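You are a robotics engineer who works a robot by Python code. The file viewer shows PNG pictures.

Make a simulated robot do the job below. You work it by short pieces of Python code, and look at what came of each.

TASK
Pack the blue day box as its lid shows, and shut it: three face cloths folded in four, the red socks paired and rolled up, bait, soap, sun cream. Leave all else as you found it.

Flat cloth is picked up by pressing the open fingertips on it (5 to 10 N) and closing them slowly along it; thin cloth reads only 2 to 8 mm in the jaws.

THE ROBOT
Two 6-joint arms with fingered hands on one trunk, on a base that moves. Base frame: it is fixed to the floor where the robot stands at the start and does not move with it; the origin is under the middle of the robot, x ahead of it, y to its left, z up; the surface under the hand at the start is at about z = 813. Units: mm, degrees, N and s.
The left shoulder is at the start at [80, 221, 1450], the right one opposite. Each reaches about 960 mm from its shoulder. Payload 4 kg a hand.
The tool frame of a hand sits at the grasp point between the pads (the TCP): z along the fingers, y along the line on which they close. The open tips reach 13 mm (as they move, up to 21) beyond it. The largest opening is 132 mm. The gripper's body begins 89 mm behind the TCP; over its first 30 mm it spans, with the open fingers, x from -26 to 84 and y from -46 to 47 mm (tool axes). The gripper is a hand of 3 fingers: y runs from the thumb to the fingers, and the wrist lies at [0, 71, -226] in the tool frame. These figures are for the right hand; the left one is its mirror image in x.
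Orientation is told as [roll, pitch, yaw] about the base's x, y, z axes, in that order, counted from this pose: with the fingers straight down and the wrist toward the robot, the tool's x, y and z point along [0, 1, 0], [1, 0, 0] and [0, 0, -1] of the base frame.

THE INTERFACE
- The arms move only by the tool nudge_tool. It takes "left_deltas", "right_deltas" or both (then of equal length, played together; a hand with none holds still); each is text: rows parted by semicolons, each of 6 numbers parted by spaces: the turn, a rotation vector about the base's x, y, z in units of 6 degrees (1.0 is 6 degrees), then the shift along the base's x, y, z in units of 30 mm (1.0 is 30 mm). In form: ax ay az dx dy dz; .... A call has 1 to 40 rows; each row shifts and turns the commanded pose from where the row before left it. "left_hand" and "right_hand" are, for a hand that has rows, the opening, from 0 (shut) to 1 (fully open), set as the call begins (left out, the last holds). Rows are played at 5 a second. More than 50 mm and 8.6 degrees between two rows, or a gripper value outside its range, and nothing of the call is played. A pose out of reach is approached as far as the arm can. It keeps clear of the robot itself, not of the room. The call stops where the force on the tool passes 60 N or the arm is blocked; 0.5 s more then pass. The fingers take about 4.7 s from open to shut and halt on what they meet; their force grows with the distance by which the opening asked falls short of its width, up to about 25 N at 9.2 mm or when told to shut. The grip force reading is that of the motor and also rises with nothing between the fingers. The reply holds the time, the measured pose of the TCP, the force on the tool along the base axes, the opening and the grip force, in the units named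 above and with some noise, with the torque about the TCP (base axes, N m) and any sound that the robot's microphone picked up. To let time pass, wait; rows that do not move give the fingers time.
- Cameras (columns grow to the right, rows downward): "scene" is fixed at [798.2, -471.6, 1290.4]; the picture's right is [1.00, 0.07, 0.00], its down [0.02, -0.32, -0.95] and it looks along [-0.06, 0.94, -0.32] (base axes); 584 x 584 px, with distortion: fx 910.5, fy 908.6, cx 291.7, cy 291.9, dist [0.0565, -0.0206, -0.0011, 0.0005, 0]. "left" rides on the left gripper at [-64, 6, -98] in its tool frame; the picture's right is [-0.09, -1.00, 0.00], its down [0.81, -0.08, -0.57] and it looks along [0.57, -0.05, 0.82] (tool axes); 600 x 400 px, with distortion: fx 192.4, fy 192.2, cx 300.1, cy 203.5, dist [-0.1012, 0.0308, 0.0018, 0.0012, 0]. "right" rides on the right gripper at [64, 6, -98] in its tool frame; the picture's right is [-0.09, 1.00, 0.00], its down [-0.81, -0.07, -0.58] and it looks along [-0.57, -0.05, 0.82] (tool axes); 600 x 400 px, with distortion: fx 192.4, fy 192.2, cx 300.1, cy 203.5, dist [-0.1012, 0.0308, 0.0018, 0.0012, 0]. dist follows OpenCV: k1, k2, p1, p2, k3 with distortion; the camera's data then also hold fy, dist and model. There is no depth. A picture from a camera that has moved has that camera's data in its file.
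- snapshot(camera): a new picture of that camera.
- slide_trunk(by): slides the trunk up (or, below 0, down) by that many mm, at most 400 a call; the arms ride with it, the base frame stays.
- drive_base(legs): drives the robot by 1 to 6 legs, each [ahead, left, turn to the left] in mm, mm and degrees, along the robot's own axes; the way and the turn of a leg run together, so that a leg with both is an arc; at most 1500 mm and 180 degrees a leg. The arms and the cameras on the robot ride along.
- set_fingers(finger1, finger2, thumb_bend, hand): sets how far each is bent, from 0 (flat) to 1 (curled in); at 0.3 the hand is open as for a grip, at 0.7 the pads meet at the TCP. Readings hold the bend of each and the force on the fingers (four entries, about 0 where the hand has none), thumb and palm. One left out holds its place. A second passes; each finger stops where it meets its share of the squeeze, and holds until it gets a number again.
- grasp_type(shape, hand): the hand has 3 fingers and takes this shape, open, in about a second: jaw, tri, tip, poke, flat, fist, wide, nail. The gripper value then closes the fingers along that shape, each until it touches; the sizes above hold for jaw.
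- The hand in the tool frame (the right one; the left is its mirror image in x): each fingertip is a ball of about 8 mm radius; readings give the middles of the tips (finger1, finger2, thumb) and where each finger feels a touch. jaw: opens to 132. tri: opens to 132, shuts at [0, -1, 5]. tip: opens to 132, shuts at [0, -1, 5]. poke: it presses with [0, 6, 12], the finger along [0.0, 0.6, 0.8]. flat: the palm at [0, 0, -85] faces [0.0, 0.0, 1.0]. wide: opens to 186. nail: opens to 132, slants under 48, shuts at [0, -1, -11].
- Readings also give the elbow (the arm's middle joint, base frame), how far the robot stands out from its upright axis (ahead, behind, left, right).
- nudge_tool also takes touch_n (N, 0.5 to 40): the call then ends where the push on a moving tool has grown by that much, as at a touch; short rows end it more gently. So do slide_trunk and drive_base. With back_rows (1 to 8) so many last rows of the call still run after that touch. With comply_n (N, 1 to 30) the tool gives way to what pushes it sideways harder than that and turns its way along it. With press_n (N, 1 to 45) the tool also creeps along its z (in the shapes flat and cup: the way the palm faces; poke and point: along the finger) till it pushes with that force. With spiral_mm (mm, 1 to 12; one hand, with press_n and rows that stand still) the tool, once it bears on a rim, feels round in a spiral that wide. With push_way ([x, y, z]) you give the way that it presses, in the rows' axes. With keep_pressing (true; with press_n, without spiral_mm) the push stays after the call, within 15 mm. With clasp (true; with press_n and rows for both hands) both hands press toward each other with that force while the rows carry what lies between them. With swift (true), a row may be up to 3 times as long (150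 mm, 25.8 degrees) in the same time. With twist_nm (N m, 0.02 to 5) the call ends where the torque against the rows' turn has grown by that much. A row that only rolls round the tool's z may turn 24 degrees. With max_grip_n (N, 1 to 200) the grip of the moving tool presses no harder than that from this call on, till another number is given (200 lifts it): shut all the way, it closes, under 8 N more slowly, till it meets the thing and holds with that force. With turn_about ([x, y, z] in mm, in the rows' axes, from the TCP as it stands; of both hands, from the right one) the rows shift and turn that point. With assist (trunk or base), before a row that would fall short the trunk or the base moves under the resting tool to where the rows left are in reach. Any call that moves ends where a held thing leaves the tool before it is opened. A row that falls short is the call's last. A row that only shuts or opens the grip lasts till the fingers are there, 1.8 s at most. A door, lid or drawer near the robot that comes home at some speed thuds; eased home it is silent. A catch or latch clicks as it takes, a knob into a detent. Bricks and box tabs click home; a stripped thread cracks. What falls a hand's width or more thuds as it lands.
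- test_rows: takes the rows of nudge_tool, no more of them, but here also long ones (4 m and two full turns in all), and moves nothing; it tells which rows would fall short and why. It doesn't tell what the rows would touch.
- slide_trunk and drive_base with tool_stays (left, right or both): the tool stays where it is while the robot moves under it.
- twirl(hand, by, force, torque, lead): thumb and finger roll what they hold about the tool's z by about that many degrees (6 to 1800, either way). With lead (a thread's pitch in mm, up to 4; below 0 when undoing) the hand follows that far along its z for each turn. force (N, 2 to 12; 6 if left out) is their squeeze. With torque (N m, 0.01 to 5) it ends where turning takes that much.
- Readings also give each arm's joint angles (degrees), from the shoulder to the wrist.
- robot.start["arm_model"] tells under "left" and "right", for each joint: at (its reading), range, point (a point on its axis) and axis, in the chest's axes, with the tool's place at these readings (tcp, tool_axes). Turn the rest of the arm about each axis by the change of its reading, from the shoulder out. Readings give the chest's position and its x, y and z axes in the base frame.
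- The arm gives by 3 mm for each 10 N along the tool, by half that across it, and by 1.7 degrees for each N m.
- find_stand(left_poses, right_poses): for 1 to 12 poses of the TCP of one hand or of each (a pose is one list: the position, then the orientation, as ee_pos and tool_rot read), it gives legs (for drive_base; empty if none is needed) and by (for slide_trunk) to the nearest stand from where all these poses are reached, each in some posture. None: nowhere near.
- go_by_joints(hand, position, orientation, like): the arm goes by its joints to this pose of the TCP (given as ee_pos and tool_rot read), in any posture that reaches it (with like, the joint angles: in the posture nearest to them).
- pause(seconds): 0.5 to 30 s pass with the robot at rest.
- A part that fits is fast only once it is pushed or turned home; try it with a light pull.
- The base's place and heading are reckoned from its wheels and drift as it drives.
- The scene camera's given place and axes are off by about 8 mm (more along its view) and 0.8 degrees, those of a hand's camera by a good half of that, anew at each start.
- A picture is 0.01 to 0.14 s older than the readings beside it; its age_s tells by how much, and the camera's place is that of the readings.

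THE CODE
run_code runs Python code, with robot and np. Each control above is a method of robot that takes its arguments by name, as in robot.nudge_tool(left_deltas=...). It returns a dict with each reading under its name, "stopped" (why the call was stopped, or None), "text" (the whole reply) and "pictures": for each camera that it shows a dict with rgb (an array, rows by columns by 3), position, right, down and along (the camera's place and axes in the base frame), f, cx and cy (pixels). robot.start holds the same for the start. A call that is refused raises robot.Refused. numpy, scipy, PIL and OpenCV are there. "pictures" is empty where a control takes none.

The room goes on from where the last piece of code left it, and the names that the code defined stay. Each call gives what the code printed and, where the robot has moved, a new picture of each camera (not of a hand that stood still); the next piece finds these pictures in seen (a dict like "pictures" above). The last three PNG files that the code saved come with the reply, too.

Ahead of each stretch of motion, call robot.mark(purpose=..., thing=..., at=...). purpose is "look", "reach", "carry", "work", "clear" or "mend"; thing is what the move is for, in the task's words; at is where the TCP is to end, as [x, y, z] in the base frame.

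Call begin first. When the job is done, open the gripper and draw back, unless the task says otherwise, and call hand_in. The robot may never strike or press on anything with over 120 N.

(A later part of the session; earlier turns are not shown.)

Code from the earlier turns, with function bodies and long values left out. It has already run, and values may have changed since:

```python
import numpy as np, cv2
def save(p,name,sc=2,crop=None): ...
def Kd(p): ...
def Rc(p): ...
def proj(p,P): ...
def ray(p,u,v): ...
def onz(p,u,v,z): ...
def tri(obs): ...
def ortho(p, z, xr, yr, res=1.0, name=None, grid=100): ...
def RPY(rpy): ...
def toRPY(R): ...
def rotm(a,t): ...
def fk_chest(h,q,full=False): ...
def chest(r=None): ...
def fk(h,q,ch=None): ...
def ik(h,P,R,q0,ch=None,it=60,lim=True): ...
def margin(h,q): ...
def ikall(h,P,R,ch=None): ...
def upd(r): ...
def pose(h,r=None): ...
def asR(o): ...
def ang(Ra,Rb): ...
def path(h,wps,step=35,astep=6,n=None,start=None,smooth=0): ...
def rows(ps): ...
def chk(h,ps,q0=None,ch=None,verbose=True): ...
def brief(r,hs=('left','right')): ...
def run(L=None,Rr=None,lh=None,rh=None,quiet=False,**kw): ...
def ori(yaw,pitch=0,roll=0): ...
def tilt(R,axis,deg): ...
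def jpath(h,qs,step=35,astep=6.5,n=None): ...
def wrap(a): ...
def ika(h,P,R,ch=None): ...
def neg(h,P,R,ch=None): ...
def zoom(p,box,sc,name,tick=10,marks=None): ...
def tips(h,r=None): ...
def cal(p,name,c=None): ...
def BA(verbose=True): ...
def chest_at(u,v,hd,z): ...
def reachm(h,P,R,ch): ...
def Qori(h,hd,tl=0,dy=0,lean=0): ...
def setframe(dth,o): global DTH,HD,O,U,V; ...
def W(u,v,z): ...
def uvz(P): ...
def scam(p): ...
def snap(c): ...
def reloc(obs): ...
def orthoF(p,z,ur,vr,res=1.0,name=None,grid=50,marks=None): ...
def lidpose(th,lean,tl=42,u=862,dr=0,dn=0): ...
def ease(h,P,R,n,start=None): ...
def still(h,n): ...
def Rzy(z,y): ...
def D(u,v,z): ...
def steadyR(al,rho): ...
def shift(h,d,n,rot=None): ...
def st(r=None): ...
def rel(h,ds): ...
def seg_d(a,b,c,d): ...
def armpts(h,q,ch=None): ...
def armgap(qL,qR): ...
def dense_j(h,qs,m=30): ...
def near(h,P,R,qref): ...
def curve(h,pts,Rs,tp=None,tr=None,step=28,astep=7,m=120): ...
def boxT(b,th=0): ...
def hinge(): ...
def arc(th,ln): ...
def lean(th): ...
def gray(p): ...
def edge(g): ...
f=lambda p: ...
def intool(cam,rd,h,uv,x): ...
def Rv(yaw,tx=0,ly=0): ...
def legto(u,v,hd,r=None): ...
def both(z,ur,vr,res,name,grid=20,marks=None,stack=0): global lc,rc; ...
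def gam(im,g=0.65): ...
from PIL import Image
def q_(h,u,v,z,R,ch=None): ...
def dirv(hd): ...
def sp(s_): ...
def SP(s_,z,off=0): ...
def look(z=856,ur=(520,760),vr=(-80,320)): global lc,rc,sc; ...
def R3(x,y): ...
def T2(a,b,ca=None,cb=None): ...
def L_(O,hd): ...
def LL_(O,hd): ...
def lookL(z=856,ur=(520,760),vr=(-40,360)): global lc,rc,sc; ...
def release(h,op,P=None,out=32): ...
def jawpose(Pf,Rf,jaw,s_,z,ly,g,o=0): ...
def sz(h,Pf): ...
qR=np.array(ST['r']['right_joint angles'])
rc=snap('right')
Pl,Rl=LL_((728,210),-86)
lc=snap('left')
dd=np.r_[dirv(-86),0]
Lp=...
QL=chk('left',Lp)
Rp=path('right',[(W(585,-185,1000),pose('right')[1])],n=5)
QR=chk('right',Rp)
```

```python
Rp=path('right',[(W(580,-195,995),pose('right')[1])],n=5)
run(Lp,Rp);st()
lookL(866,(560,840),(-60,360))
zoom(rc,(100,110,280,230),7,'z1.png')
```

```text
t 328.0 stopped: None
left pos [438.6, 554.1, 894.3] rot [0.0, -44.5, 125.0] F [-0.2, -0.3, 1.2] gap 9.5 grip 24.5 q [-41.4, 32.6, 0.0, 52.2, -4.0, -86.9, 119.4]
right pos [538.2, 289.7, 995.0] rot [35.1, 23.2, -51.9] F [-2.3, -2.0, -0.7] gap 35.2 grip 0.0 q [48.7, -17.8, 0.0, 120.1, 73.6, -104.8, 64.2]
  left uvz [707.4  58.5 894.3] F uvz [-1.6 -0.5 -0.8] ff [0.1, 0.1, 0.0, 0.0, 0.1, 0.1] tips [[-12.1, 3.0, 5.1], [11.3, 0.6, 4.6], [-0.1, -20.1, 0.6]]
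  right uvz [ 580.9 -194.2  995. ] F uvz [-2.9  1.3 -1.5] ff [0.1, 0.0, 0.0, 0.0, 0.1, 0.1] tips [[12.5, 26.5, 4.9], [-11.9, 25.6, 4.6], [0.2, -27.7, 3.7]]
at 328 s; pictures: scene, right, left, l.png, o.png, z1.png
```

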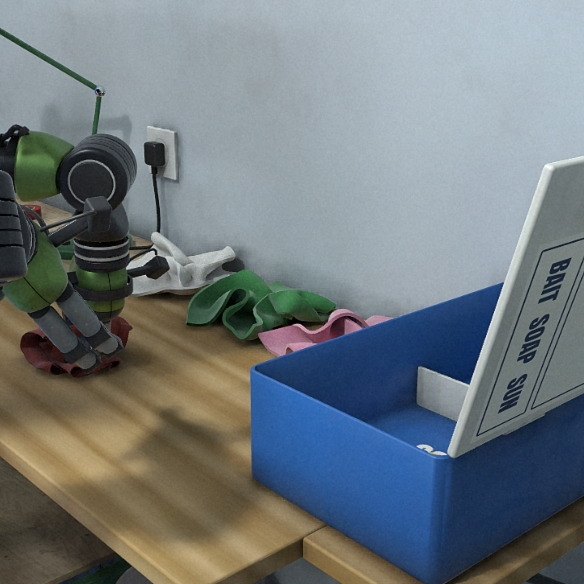

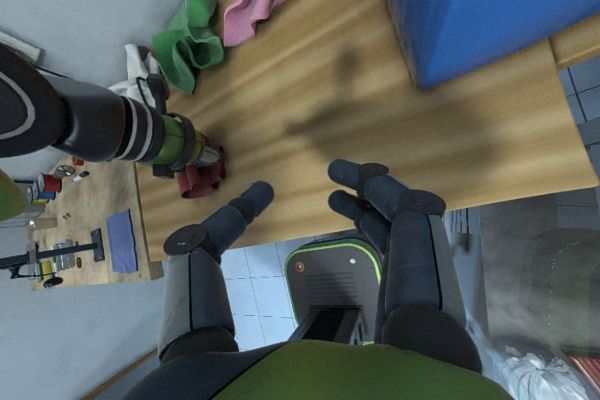

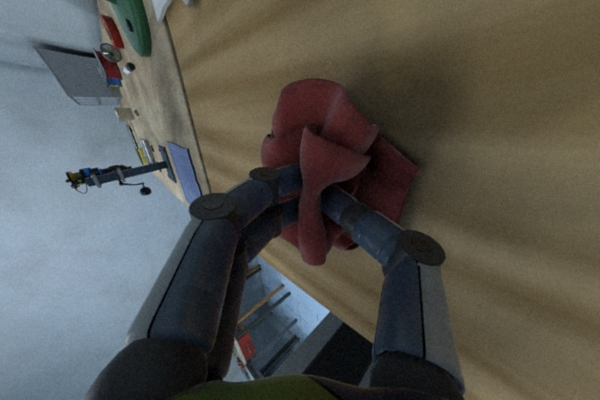

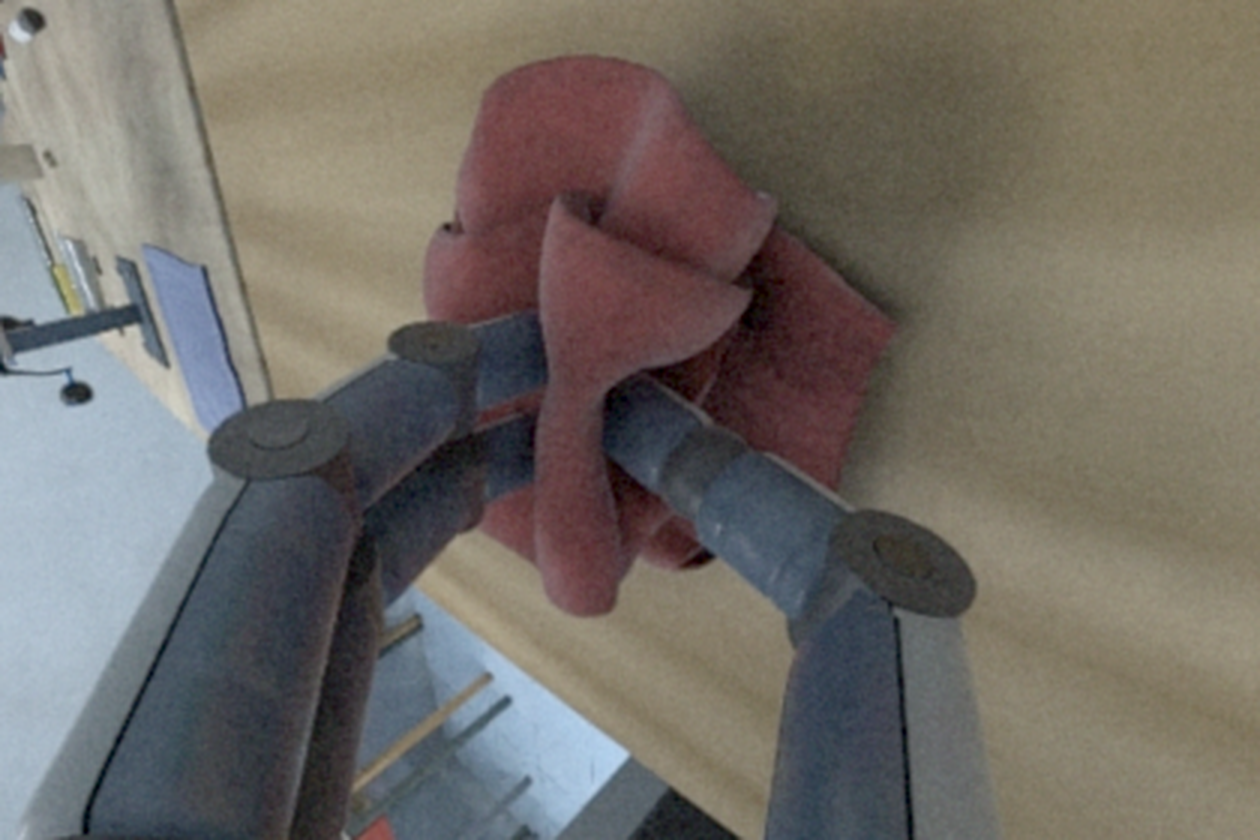

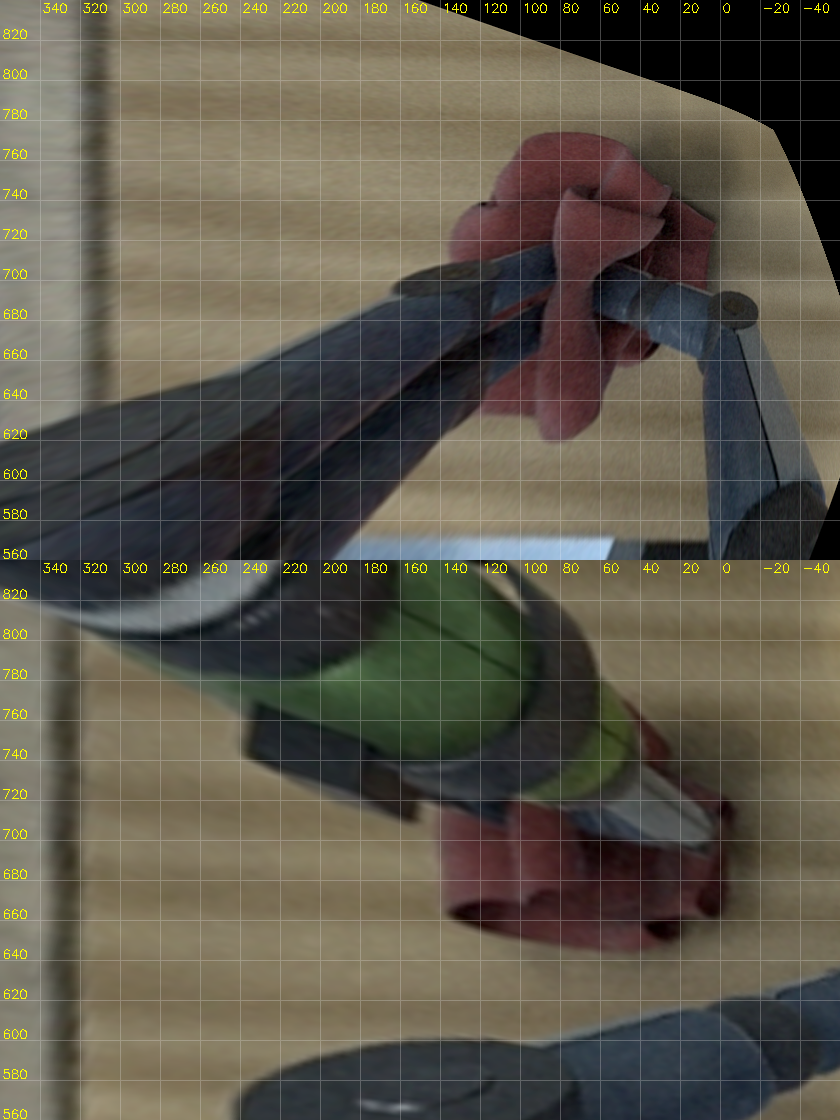

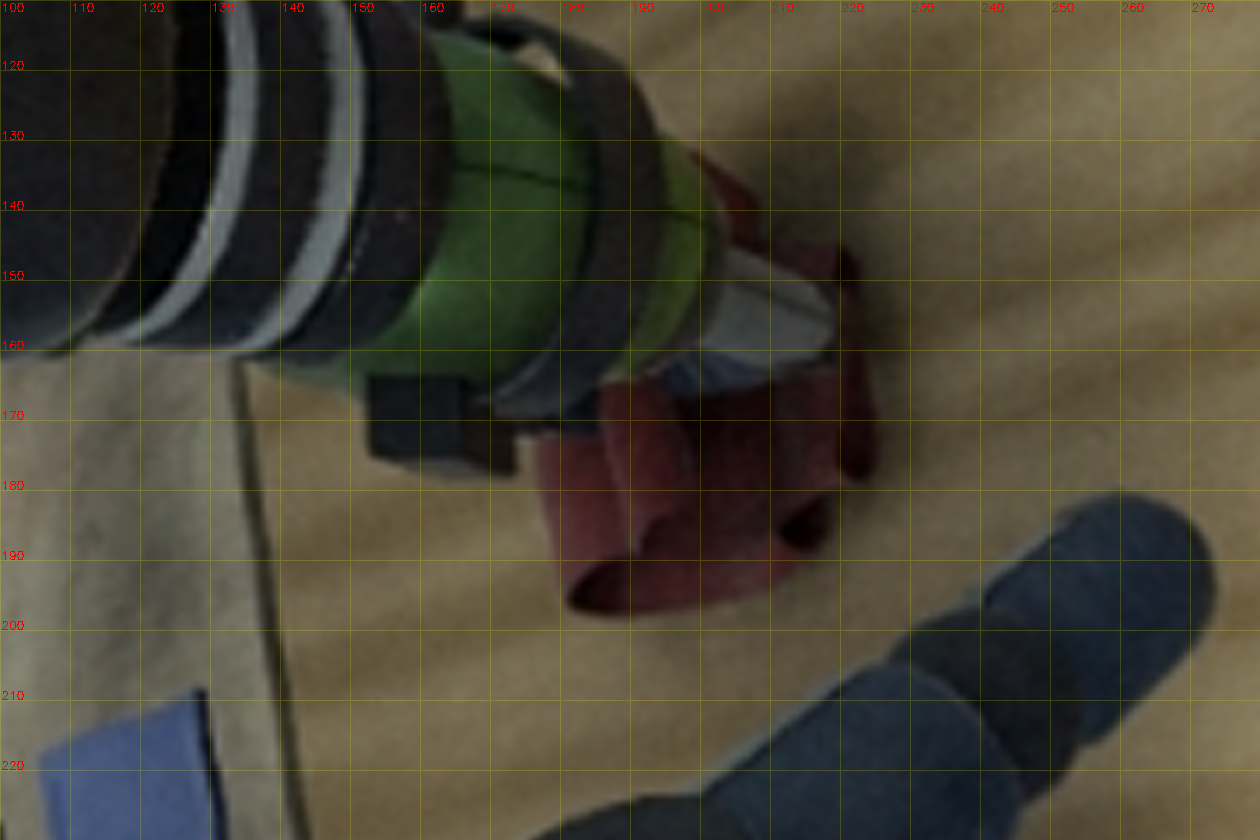

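```python
run(path('left',[(W(705,45,891),Rv(78,0,46))],n=2),quiet=True)
release('left',0.25,out=36)
robot.mark(purpose="clear",thing="red socks",at=W(745,120,955).tolist())
Lp=curve('left',[W(705,40,955),W(725,80,965),W(745,120,958)],[Rv(88,-4,5)],step=17,astep=7)
QL=chk('left',Lp)
run(Lp);st()
lookL(868,(560,840),(-100,260))
zoom(rc,(130,110,270,220),8,'z1.png')
```

```text
left n 8 err 0.0 margin 19.7 maxdj 9.4 end q [-18.3  20.2   0.   85.4  32.5 -90.8 109.8]
t 333.4 stopped: None
left pos [418.2, 623.7, 958.5] rot [-3.9, -5.1, 135.8] F [0.0, 0.4, 1.1] gap 33.0 grip 0.1 q [-18.6, 19.6, 0.0, 86.8, 32.2, -91.2, 110.5]
  left uvz [744.6 120.7 958.5] F uvz [-0.9 -0.2 -0.9] ff [0.0, 0.1, 0.0, 0.1, 0.0, 0.0] tips [[-11.8, 24.8, 5.1], [12.2, 24.3, 4.2], [-0.3, -26.3, 4.4]]
  right uvz [ 580.9 -193.7  995.1] F uvz [-2.2  0.8 -0.8] ff [0.0, 0.0, 0.0, 0.0, 0.1, 0.1] tips [[12.5, 26.5, 4.9], [-11.9, 25.6, 4.6], [0.2, -27.7, 3.7]]
at 333 s; pictures: scene, left, l.png, o.png, z1.png
```

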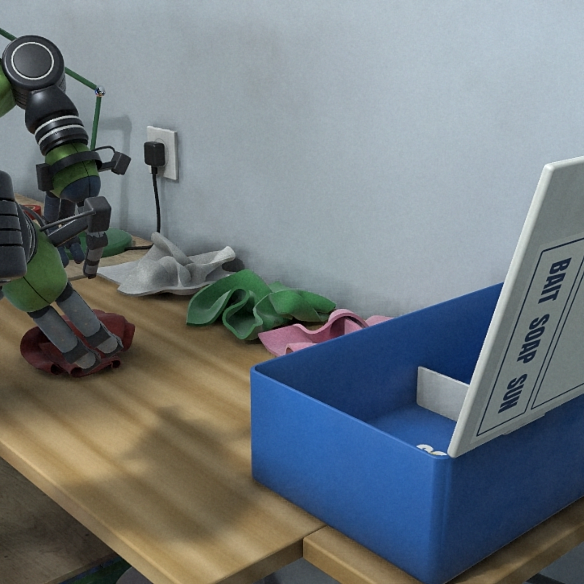

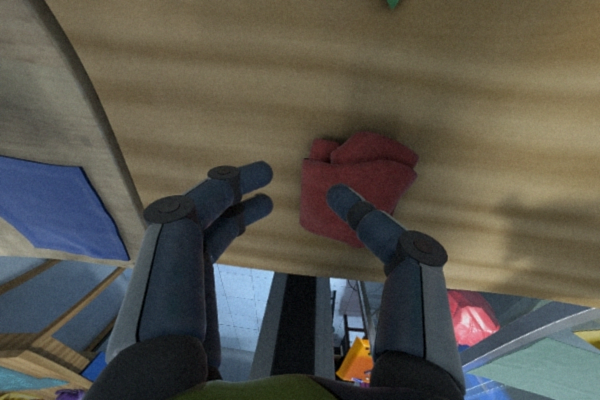

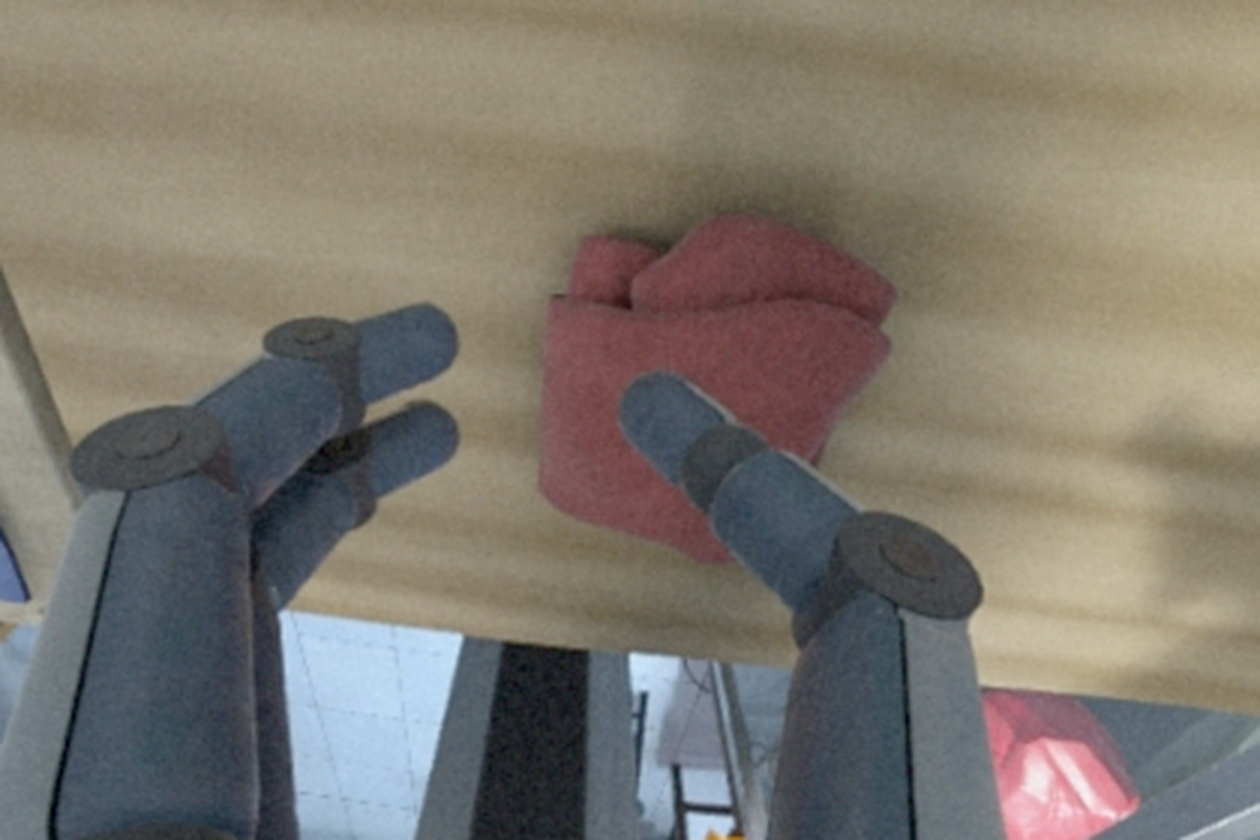

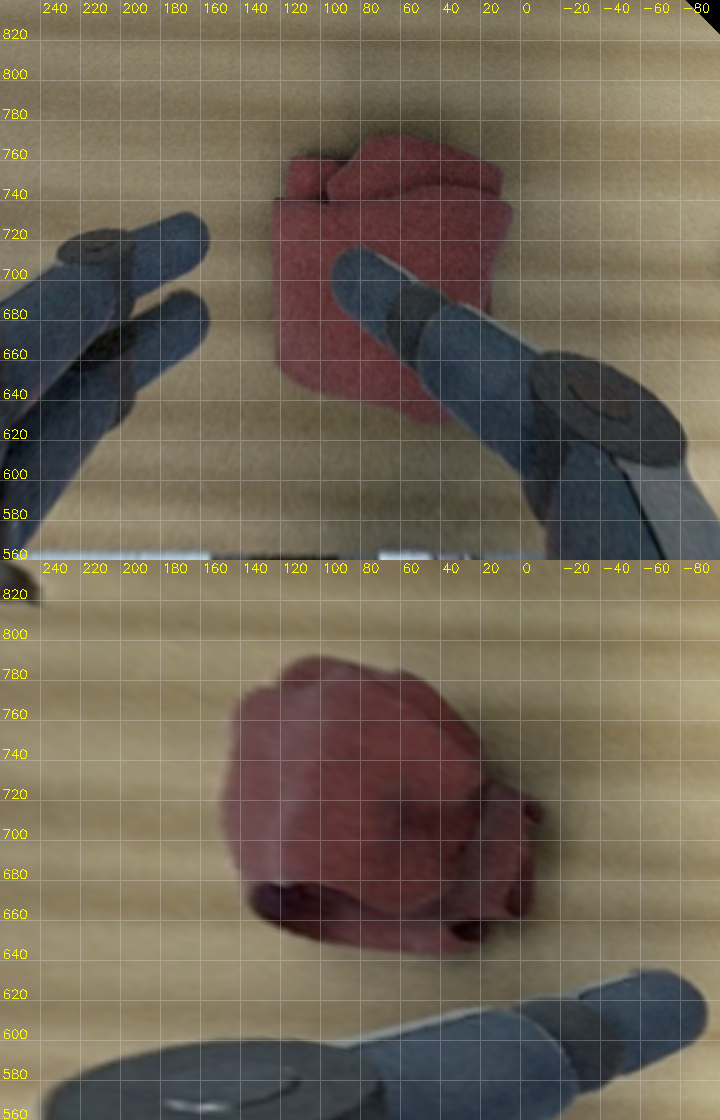

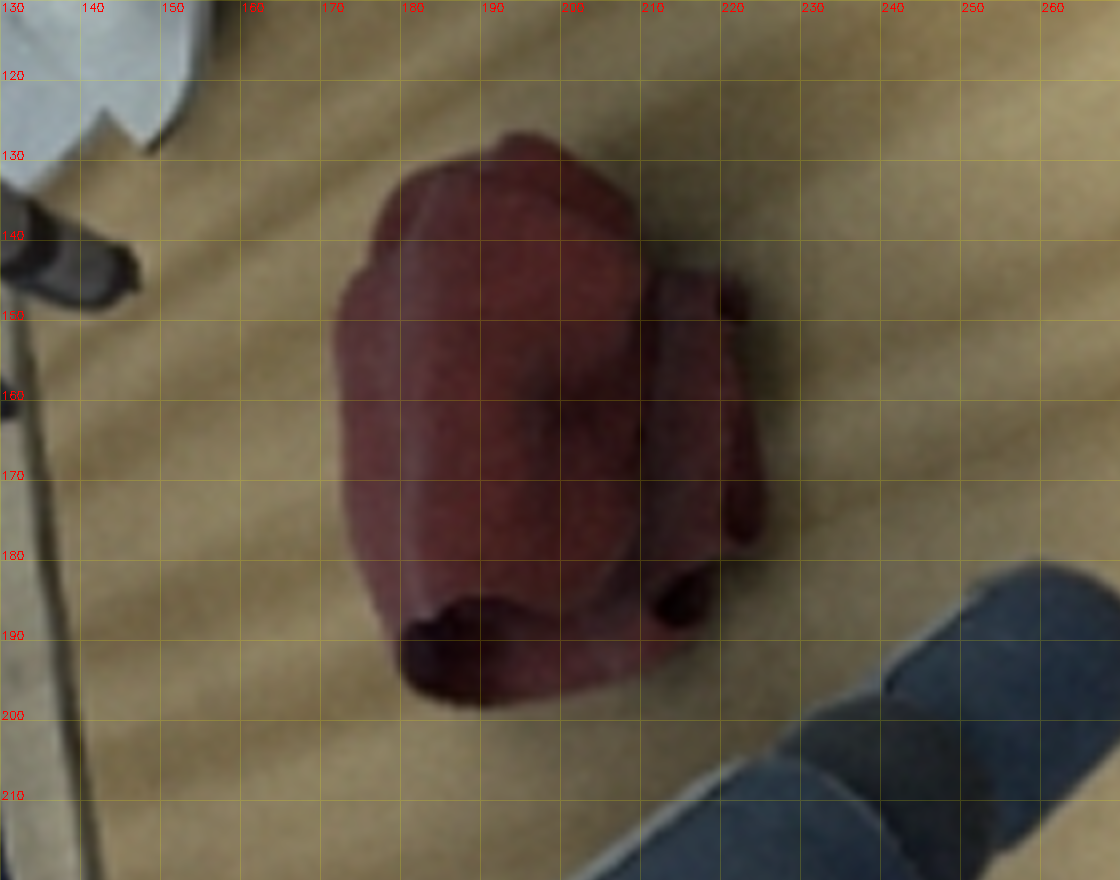

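```python
Pr,_=LL_((702,66),-92);Rr_=lambda ly:Rv(-92,0,-ly)
g0=jawpose(Pr,Rr_,'f',74,866,10,130)
print(uvz(g0[0]),q_('right',*uvz(g0[0]),g0[1]))
g1=jawpose(Pr,Rr_,'f',70,864,10,30);print(uvz(g1[0]),q_('right',*uvz(g1[0]),g1[1]))
up=g0[0]-g0[1][:,2]*62
Rp=curve('right',[W(640,-60,985),up,g0[0]],[Rv(-100,12,-18),g0[1]],tr=[0,0.5,1],step=22,astep=5)
Lp=curve('left',[W(690,220,1010),W(620,300,1050)],[Rv(100,-35)],step=36,astep=7)
QL=chk('left',Lp);QR=chk('right',Rp)
print([round(armgap(QL[min(i,len(QL)-1)],QR[i])) for i in range(len(QR))],[round(margin('right',q)) for q in QR])
```

```text
[701.9  62.  883.4] ([-8, 11, 0, 83, 49, -85, 99], 30)
[700.3  16.8 872.7] ([-2, 10, 0, 82, 50, -88, 95], 27)
left n 7 err 0.0 margin 9.1 maxdj 10.0 end q [  4.3 -19.4   0.  137.9  37.1 -82.   89.8]
right n 16 err 0.0 margin 10.9 maxdj 5.4 end q [ -8.2  10.7   0.   82.9  49.2 -84.5  99.5]
[348, 347, 347, 348, 348, 351, 355, 363, 346, 330, 315, 301, 288, 277, 274, 274, 276] [11, 13, 15, 17, 19, 20, 21, 22, 22, 23, 25, 26, 27, 28, 28, 29, 30]
at 333 s; pictures: none, as the robot has not moved
```

```python
robot.mark(purpose="reach",thing="red socks",at=g0[0].tolist())
Rp=curve('right',[W(640,-60,990),up,g0[0]],[Rv(-100,12,-18),g0[1]],tr=[0,0.5,1],step=18,astep=4.2)
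run(Lp,Rp,rh=0.985);st();print(len(Rp),sz('right',Pr))
rc=snap('right');Image.fromarray(gam(rc['rgb'][40:340,60:540])).resize((1280,800),Image.LANCZOS).save('r.png')
sc=snap('scene');zoom(sc,(0,270,180,420),6,'z1.png')
```

```text
t 338.3 stopped: None
left pos [201.8, 653.9, 1050.2] rot [-34.9, 0.1, 147.4] F [0.8, 1.0, 3.3] gap 33.0 grip 0.0 q [3.9, -20.1, 0.0, 138.7, 36.8, -81.7, 90.2]
right pos [431.9, 552.4, 883.3] rot [0.3, 10.3, -44.9] F [0.2, -1.5, -0.7] gap 129.8 grip 0.0 q [-8.0, 9.7, 0.0, 84.3, 49.5, -84.4, 99.5]
  left uvz [ 619.8  300.1 1050.2] F uvz [ 0.1 -0.4  1.3] ff [0.0, 0.0, 0.0, 0.1, 0.0, 0.0] tips [[-11.8, 24.8, 5.1], [12.2, 24.3, 4.2], [-0.3, -26.3, 4.4]]
  right uvz [701.6  62.3 883.3] F uvz [-0.8 -0.2 -1.5] ff [0.0, 0.0, 0.1, 0.0, 0.1, 0.0] tips [[12.1, 73.8, 5.0], [-12.0, 73.3, 4.5], [0.1, -74.1, 4.2]]
21 [(75.5, 865.2), (75.0, 865.7), (-69.9, 892.4)]
at 338 s; pictures: scene, right, left, r.png, z1.png
```

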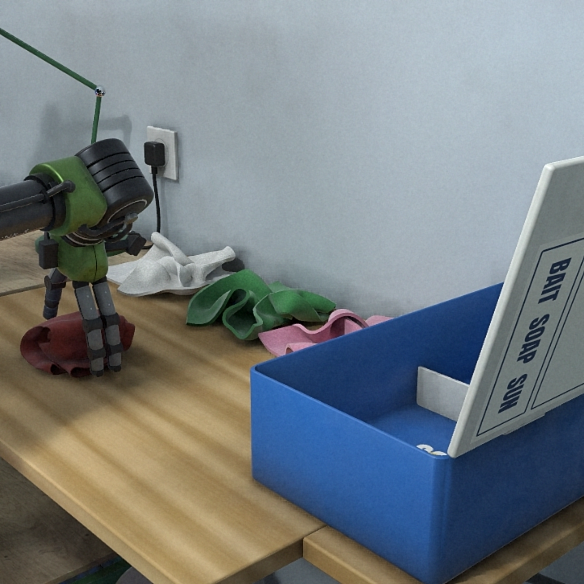

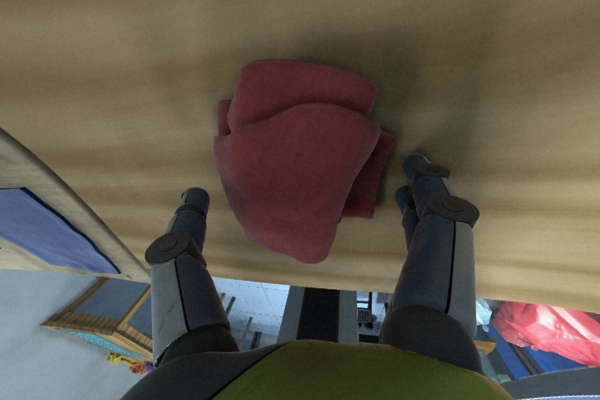

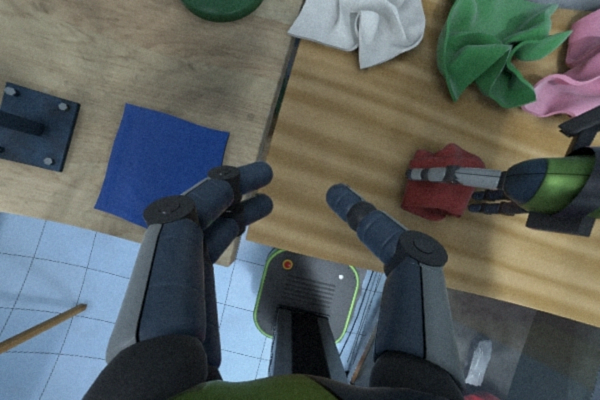

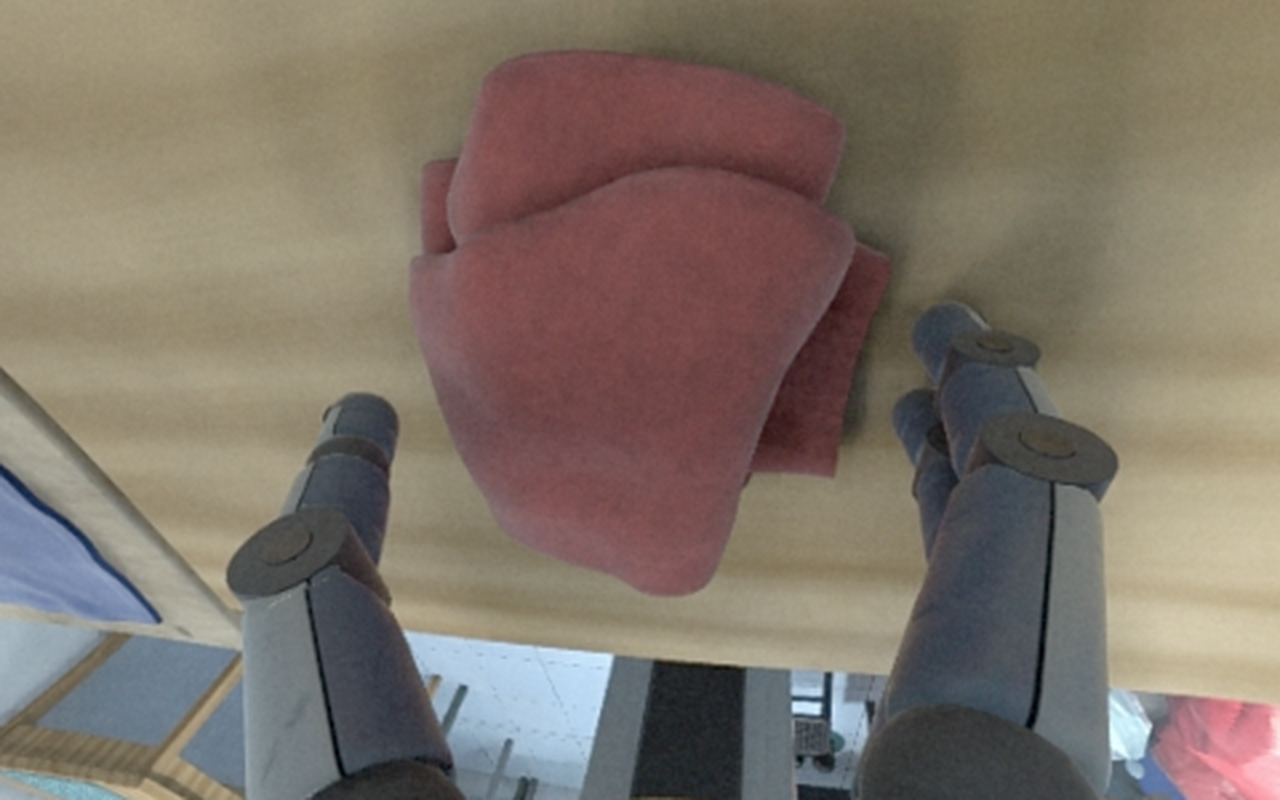

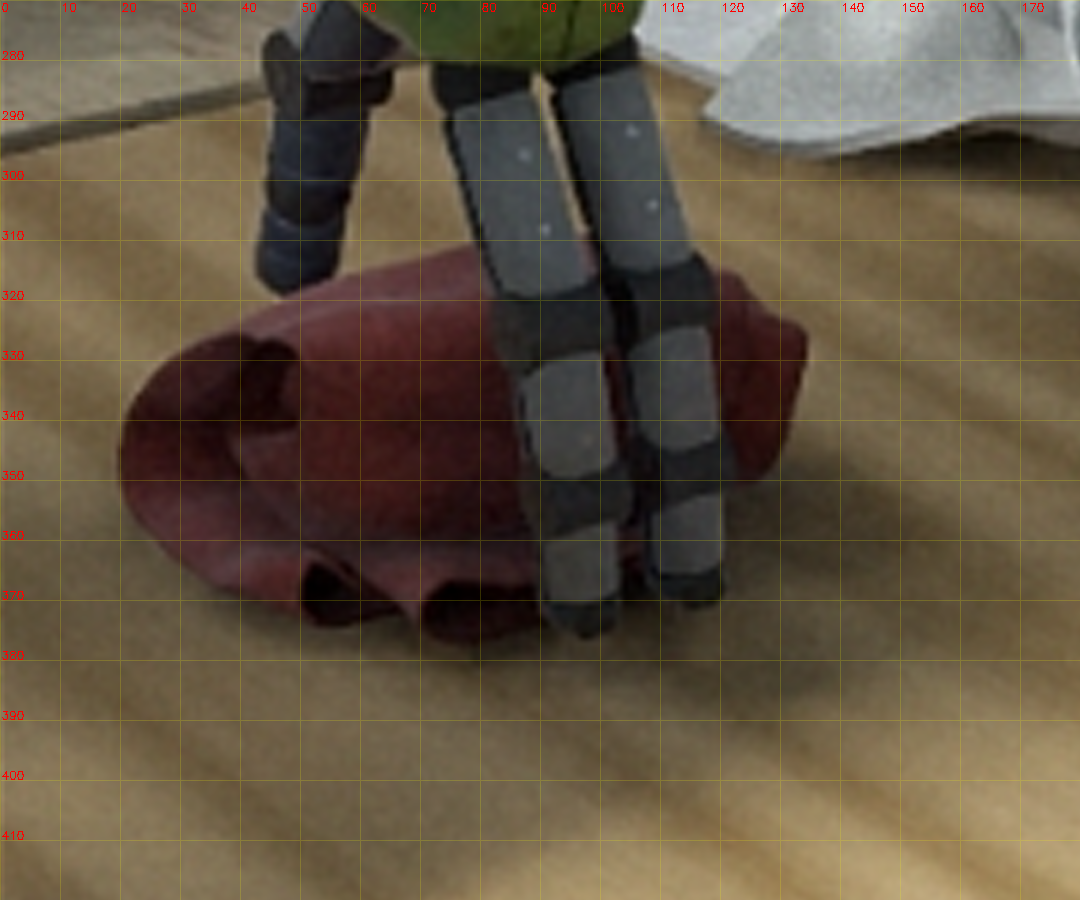

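```python
gs=[max(24,130-5.6*(i+1)) for i in range(20)]
ps=[pose('right')]+[jawpose(Pr,Rr_,'f',np.interp(i,[0,5,19],[73,62,56]),np.interp(i,[0,3,19],[868,877,877]),np.interp(i,[0,19],[8,2]),g_) for i,g_ in enumerate(gs)]
chk('right',ps)
run(None,ps,rh=24/132);st();print(sz('right',Pr))
rc=snap('right');Image.fromarray(gam(rc['rgb'][40:340,60:540])).resize((1280,800),Image.LANCZOS).save('r.png')
sc=snap('scene');zoom(sc,(0,270,180,420),6,'z1.png')
```

```text
right n 20 err 0.0 margin 27.2 maxdj 2.4 end q [ -7.7  10.6   0.   85.   41.3 -87.7 101.2]
t 342.8 stopped: None
right pos [456.6, 528.7, 882.9] rot [0.0, 1.8, -44.9] F [-0.1, -0.7, 0.7] gap 18.0 grip 0.4 q [-7.7, 9.9, 0.0, 86.3, 41.1, -88.0, 101.6]
  left uvz [ 619.8  300.2 1050.3] F uvz [-0.  -0.3  1.2] ff [0.1, 0.0, 0.1, 0.0, 0.0, 0.0] tips [[-11.8, 24.8, 5.1], [12.2, 24.3, 4.2], [-0.3, -26.3, 4.4]]
  right uvz [700.9  28.  882.9] F uvz [-0.4  0.6 -0.1] ff [0.1, 0.0, 0.0, 0.1, 0.1, 0.1] tips [[12.2, 17.9, 5.7], [-12.5, 16.1, 4.6], [-0.1, -18.3, 4.1]]
[(55.7, 876.6), (53.9, 877.8), (19.6, 879.4)]
at 343 s; pictures: scene, right, r.png, z1.png
```

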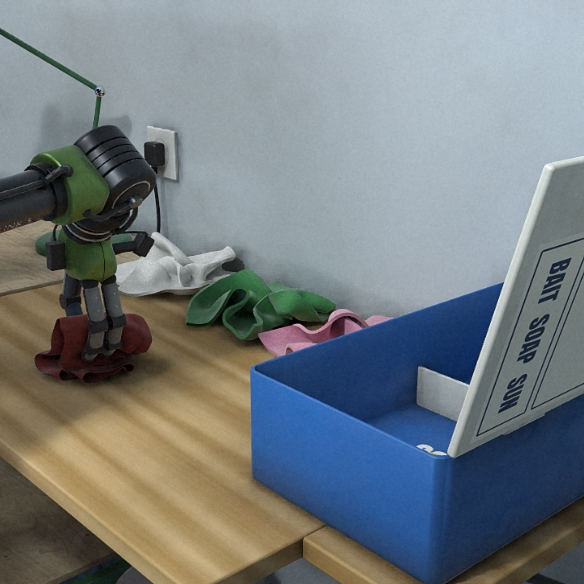

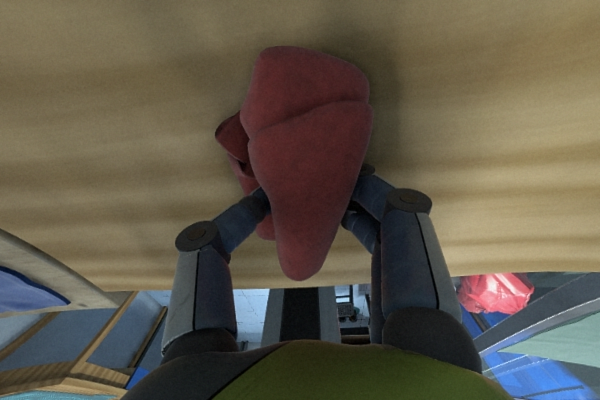

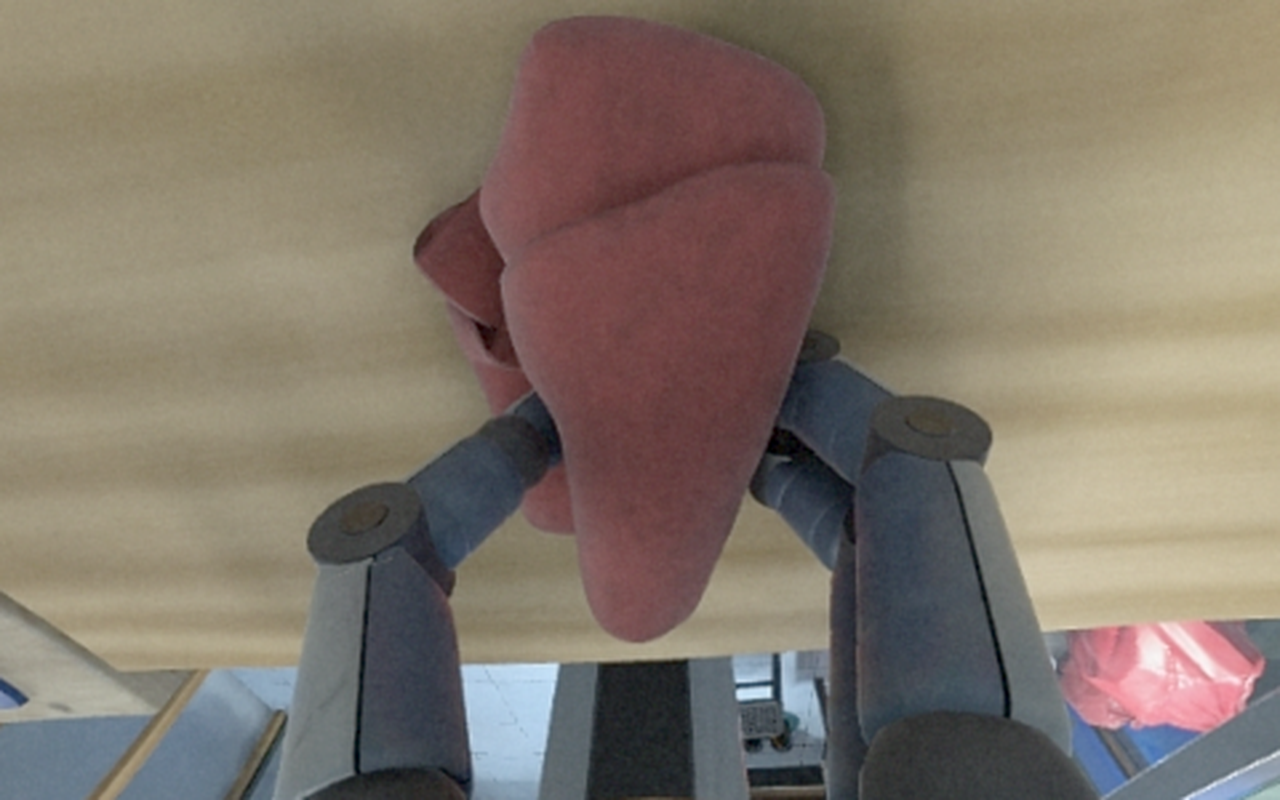

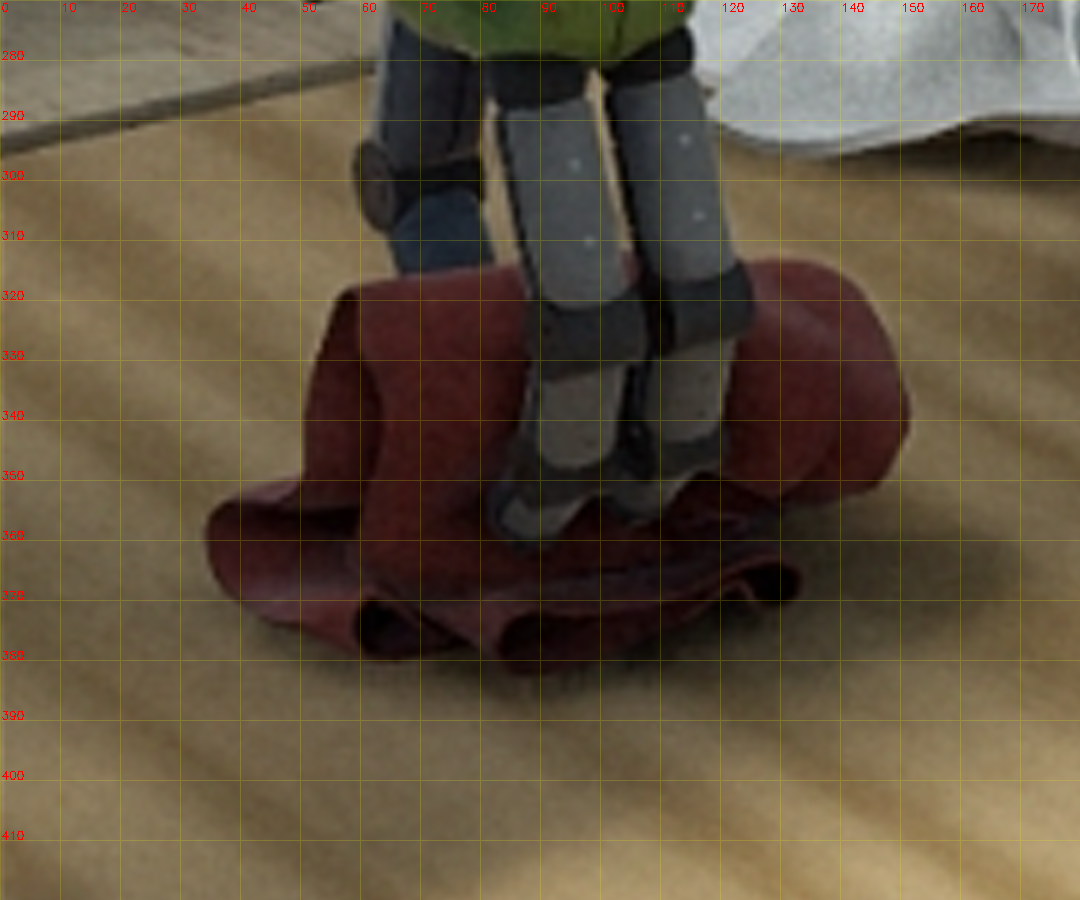

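```python
robot.mark(purpose="work",thing="red socks",at=Pr(10,884).tolist())
ps=curve('right',[Pr(24,888),Pr(8,884)],[Rr_(24)],step=8,astep=6)
chk('right',ps)
run(None,ps,rh=16/132,quiet=True);print(sz('right',Pr))
sc=snap('scene');zoom(sc,(0,270,180,420),4,'z0.png')
ts_,tz_=sz('right',Pr)[2]
gs=[min(84,16+5.6*(i+1)) for i in range(13)]
ps=[pose('right')]+[jawpose(Pr,Rr_,'t',ts_+np.interp(i,[0,12],[0,14]),tz_+np.interp(i,[0,12],[1,12]),np.interp(i,[0,12],[22,2]),g_) for i,g_ in enumerate(gs)]
chk('right',ps)
run(None,ps,rh=84/132);st();print(sz('right',Pr))
rc=snap('right');Image.fromarray(gam(rc['rgb'][40:340,60:540])).resize((1280,800),Image.LANCZOS).save('r.png')
sc=snap('scene');zoom(sc,(0,270,180,420),6,'z1.png')
```

```text
right n 4 err 0.0 margin 27.2 maxdj 6.0 end q [ -1.5  10.2   0.   78.1  64.  -86.   90.2]
[(19.7, 873.7), (18.9, 873.8), (-9.7, 888.0)]
right n 13 err 0.0 margin 23.2 maxdj 2.2 end q [ -5.4  10.2   0.   88.7  41.6 -91.8 101.6]
t 347.7 stopped: None
right pos [469.3, 516.4, 901.0] rot [-0.2, 2.3, -44.9] F [0.4, -0.3, -0.5] gap 83.0 grip 0.0 q [-5.2, 9.7, 0.0, 89.6, 41.9, -92.0, 101.7]
  left uvz [ 619.8  300.1 1050.2] F uvz [ 0.  -0.6  1.3] ff [0.0, 0.1, 0.0, 0.1, 0.0, 0.1] tips [[-11.8, 24.8, 5.1], [12.2, 24.3, 4.2], [-0.3, -26.3, 4.4]]
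  right uvz [700.5  10.4 901. ] F uvz [ 0.2  0.5 -1.3] ff [0.1, 0.1, 0.0, 0.0, 0.1, 0.0] tips [[12.7, 49.8, 4.1], [-12.6, 50.4, 5.0], [0.1, -51.0, 3.9]]
[(105.3, 894.9), (105.8, 894.0), (4.5, 899.1)]
at 348 s; pictures: scene, right, z0.png, r.png, z1.png
```

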